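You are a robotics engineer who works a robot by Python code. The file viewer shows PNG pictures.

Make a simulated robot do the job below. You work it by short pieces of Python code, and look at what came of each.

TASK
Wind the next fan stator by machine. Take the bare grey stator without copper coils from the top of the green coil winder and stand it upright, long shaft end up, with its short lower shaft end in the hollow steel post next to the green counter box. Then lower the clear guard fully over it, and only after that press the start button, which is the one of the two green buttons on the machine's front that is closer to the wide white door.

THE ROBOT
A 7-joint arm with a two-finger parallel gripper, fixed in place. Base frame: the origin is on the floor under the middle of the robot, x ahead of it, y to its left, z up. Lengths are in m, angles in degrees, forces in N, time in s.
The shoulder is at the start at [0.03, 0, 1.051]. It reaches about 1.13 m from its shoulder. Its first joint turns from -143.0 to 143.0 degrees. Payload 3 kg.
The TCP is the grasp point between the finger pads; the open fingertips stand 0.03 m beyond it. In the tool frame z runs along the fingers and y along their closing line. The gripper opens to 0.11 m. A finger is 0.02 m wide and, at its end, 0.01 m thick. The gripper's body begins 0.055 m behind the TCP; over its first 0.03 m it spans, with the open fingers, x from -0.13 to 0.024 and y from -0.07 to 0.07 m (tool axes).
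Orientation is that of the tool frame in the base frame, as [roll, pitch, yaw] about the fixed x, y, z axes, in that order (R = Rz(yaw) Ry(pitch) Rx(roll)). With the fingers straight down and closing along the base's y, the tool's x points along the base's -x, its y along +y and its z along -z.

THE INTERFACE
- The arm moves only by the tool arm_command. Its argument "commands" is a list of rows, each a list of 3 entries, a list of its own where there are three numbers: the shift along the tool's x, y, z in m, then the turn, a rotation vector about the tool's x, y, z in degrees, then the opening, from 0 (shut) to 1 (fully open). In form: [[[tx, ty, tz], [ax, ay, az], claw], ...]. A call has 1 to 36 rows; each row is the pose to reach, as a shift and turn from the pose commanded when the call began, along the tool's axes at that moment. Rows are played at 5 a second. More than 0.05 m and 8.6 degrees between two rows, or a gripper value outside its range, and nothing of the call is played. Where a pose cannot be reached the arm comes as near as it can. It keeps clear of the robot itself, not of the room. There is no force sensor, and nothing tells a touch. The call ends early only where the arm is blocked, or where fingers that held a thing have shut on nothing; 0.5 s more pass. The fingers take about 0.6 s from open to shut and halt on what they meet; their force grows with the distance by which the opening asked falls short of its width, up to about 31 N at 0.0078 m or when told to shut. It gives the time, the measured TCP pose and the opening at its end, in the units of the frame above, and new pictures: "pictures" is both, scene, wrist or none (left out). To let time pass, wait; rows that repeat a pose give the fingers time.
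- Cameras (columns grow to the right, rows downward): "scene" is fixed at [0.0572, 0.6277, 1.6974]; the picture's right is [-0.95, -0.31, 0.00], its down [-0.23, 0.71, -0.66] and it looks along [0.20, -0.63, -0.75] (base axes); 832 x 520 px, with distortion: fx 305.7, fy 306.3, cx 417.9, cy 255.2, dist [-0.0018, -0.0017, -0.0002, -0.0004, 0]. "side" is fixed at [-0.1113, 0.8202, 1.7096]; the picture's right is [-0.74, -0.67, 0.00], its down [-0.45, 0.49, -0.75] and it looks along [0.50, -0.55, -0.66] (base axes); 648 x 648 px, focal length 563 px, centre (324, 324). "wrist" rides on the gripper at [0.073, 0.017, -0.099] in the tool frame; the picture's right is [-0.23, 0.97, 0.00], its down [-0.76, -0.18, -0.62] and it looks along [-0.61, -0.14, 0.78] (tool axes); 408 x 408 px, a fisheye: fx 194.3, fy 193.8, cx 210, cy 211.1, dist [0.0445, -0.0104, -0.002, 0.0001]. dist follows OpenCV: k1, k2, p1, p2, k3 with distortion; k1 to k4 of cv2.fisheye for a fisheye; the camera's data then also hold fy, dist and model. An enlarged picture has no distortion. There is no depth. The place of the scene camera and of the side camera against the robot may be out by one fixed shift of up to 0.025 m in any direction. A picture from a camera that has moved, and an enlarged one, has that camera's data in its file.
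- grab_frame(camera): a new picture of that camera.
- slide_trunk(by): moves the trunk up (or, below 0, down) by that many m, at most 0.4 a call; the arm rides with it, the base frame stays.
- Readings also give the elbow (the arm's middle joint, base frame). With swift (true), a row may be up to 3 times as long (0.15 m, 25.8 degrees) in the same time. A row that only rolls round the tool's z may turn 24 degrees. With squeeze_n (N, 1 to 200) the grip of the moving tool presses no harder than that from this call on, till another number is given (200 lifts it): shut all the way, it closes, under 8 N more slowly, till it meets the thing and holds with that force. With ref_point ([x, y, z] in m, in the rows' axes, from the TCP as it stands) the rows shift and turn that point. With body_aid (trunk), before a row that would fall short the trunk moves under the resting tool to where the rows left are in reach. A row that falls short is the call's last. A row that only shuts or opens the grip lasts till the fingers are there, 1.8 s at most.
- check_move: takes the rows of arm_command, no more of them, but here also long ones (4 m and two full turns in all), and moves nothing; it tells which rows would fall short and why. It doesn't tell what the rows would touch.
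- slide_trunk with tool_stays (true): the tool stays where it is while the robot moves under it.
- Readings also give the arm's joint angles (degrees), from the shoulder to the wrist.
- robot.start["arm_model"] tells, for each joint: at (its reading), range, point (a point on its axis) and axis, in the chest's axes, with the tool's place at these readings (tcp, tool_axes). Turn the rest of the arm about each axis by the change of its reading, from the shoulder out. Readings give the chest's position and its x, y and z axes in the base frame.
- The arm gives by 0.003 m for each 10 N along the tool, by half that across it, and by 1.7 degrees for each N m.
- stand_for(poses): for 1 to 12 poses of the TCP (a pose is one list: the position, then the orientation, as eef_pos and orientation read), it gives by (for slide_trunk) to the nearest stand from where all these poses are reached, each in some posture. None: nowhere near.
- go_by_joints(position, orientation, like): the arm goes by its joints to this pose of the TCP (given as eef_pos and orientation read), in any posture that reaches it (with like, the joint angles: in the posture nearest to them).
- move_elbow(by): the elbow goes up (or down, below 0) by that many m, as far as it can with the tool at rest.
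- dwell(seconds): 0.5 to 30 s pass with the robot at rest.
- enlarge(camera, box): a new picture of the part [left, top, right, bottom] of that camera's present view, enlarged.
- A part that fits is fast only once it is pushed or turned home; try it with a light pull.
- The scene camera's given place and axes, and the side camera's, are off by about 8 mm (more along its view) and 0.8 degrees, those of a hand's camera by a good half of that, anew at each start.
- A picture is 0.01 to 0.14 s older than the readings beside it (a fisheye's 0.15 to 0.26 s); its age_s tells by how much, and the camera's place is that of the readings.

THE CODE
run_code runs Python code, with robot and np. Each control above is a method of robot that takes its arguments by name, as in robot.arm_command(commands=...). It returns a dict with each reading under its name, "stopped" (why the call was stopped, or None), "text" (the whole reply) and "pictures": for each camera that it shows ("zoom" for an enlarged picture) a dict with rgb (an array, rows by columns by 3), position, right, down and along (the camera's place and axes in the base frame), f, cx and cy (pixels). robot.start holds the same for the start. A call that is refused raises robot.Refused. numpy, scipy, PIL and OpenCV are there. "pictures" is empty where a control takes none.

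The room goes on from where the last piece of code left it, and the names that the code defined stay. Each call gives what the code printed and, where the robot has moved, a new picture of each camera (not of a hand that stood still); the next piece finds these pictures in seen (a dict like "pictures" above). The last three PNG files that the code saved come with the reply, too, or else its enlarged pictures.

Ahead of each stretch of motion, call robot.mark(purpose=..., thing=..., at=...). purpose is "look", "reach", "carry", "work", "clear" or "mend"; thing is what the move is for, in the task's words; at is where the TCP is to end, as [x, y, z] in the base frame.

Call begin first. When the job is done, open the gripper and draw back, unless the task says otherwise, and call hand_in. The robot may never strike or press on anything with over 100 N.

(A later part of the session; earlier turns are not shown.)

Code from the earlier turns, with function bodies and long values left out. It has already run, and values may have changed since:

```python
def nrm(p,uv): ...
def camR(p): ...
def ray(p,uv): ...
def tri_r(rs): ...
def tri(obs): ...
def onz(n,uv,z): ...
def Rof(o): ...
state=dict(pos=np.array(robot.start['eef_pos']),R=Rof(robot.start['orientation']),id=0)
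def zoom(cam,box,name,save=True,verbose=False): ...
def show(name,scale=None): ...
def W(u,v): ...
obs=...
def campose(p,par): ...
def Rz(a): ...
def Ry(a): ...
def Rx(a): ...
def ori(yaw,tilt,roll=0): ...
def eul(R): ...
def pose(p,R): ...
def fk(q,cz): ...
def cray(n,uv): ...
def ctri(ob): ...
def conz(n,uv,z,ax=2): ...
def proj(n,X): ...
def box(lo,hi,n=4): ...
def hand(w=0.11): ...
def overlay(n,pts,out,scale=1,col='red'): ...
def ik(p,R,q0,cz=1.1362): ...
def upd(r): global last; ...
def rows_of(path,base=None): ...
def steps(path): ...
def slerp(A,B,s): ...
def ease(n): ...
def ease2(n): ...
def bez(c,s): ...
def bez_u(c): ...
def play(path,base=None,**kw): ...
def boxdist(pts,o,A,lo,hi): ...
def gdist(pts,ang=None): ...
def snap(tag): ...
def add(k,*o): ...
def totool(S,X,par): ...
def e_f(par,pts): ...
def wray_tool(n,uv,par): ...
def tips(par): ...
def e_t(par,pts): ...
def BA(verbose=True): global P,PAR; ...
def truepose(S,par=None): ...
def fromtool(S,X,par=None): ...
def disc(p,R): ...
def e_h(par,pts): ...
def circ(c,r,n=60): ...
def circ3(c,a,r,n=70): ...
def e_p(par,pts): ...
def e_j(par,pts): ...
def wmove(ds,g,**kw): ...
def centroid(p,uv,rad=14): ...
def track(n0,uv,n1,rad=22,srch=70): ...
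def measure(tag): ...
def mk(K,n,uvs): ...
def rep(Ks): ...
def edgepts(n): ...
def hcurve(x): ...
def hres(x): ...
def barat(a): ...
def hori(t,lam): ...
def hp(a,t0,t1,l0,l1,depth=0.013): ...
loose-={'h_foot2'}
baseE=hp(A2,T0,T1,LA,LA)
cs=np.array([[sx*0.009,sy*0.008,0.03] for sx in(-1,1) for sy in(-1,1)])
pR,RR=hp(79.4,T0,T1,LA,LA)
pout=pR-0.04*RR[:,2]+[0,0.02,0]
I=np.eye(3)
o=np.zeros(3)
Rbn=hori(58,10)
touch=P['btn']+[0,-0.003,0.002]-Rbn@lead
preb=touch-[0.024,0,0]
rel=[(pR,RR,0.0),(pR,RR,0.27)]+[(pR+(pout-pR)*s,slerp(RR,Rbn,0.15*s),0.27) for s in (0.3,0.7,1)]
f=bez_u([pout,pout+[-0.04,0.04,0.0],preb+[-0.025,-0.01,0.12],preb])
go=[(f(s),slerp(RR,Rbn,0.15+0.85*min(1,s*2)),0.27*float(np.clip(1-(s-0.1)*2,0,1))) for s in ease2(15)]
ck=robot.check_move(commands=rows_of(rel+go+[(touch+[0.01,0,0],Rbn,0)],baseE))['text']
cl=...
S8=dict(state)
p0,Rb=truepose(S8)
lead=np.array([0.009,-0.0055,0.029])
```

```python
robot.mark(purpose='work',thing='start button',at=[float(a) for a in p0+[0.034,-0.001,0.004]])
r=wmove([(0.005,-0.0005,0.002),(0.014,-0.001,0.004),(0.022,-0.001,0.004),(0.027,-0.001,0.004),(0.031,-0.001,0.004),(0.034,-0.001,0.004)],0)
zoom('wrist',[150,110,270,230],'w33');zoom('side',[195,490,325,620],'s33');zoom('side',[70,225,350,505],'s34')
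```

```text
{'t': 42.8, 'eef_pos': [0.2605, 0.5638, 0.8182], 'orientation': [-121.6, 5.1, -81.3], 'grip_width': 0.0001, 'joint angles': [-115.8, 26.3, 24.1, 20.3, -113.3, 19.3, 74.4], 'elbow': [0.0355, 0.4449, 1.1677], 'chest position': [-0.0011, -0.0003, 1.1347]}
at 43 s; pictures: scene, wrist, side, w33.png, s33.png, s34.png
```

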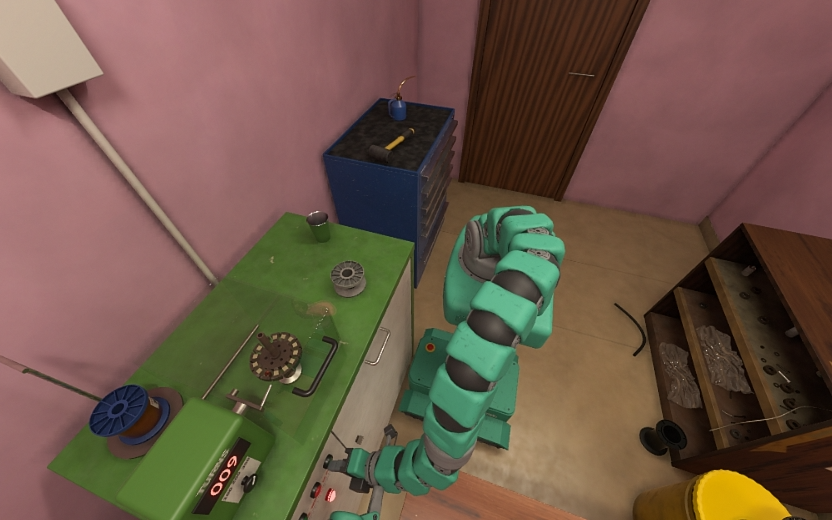

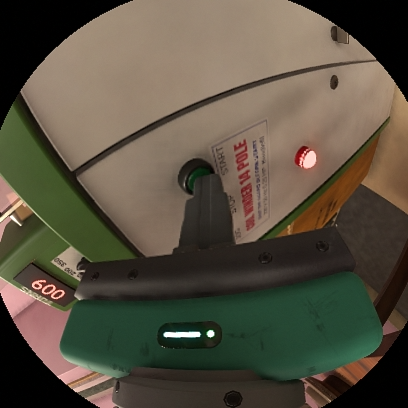

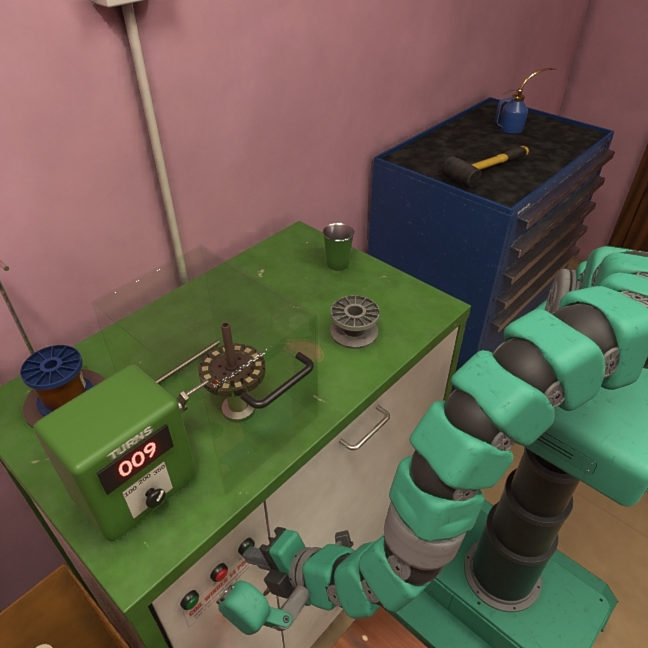

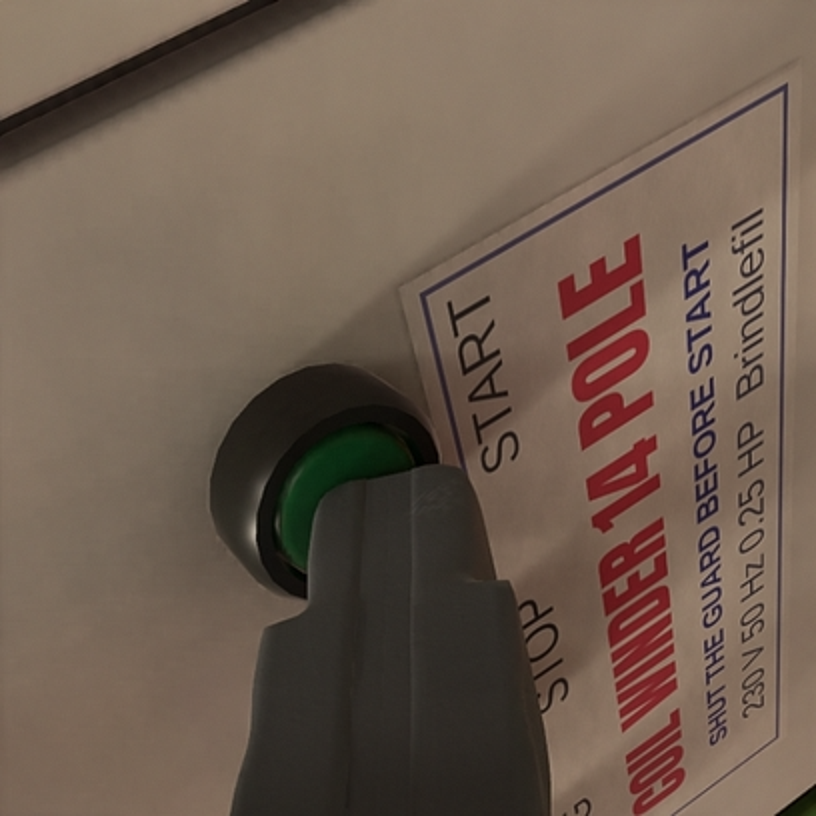

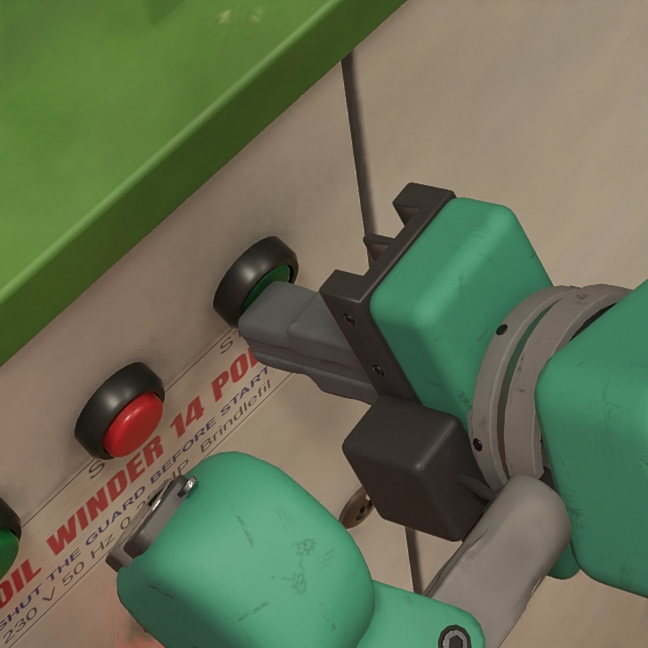

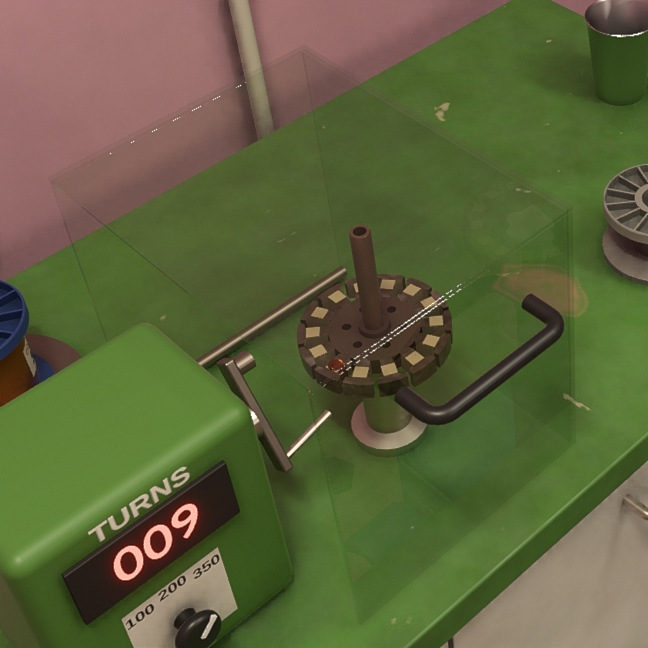

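```python
pb=p0+[0.034,-0.001,0.004]
pend=np.array([0.175,0.55,0.97])
f=bez_u([pb,pb+[-0.06,0,0.005],pend+[0.01,0,-0.08],pend])
path=[(f(s),Rb,float(np.clip((s-0.3)/0.6,0,1))) for s in ease2(10)]
cl=[(boxdist(hand(g*0.11)@R.T+p,o,I,(0.296,0.385,1.103),(0.335,0.51,1.115)),boxdist(hand(g*0.11)@R.T+p,o,I,(0.296,-.1,0.88),(0.83,0.8,0.916)),boxdist(hand(g*0.11)@R.T+p,o,I,(-1,0.478,0.7),(0.093,1.2,0.777))) for p,R,g in path]
ck=robot.check_move(commands=rows_of(path,(pb,Rb)))['text'];print(ck,np.min(cl,0))
if ck.startswith('every') and np.min(cl)>0.02:
    robot.mark(purpose='clear',thing='start button',at=[float(a) for a in pend])
    r=play(path,(pb,Rb))
    zoom('side',[70,225,350,505],'s35')
```

```text
every row is in reach [0.1123 0.0401 0.0491]
{'t': 47.8, 'eef_pos': [0.1774, 0.5491, 0.9697], 'orientation': [-121.5, 5.1, -81.4], 'grip_width': 0.11, 'joint angles': [-115.6, 17.3, 22.1, 25.4, -107.0, 25.5, 69.0], 'elbow': [0.0153, 0.4151, 1.3148], 'chest position': [-0.0, 0.0007, 1.1337]}
at 48 s; pictures: scene, wrist, side, s35.png
```

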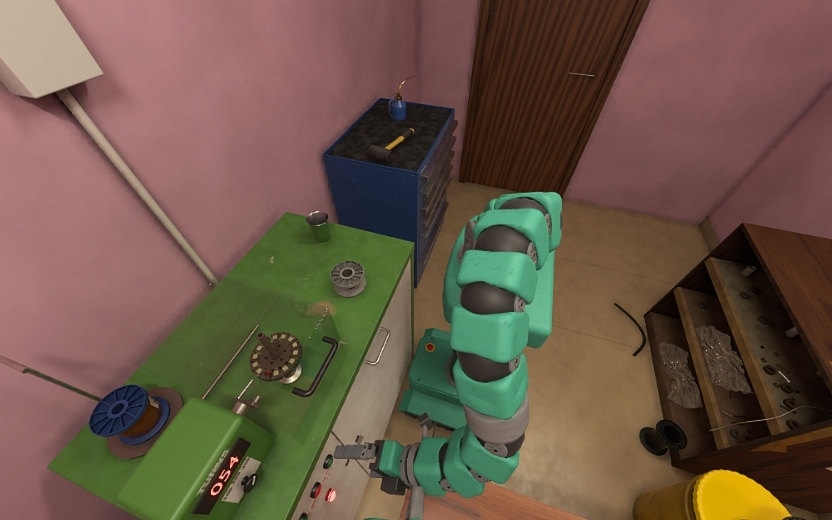

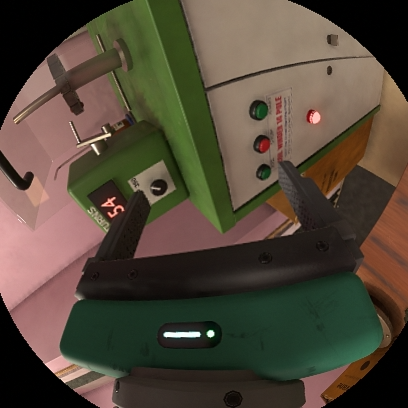

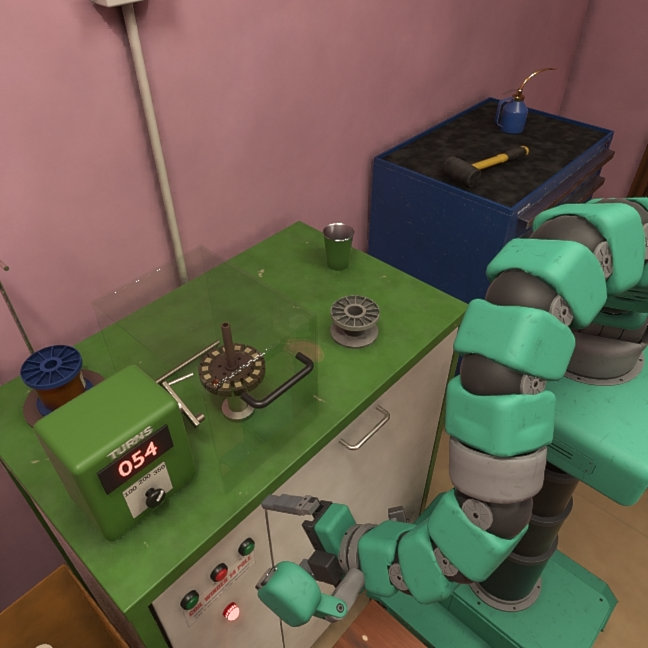

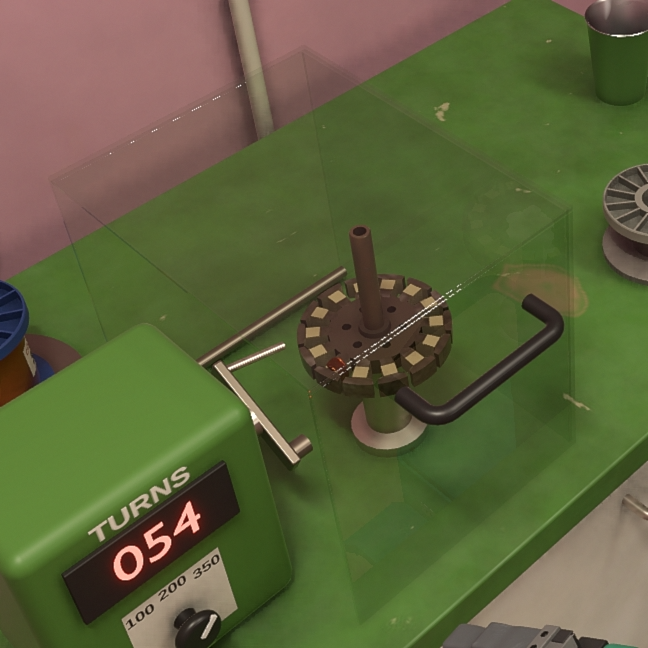

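Request:
hand_in()

```text
Handed in.
```

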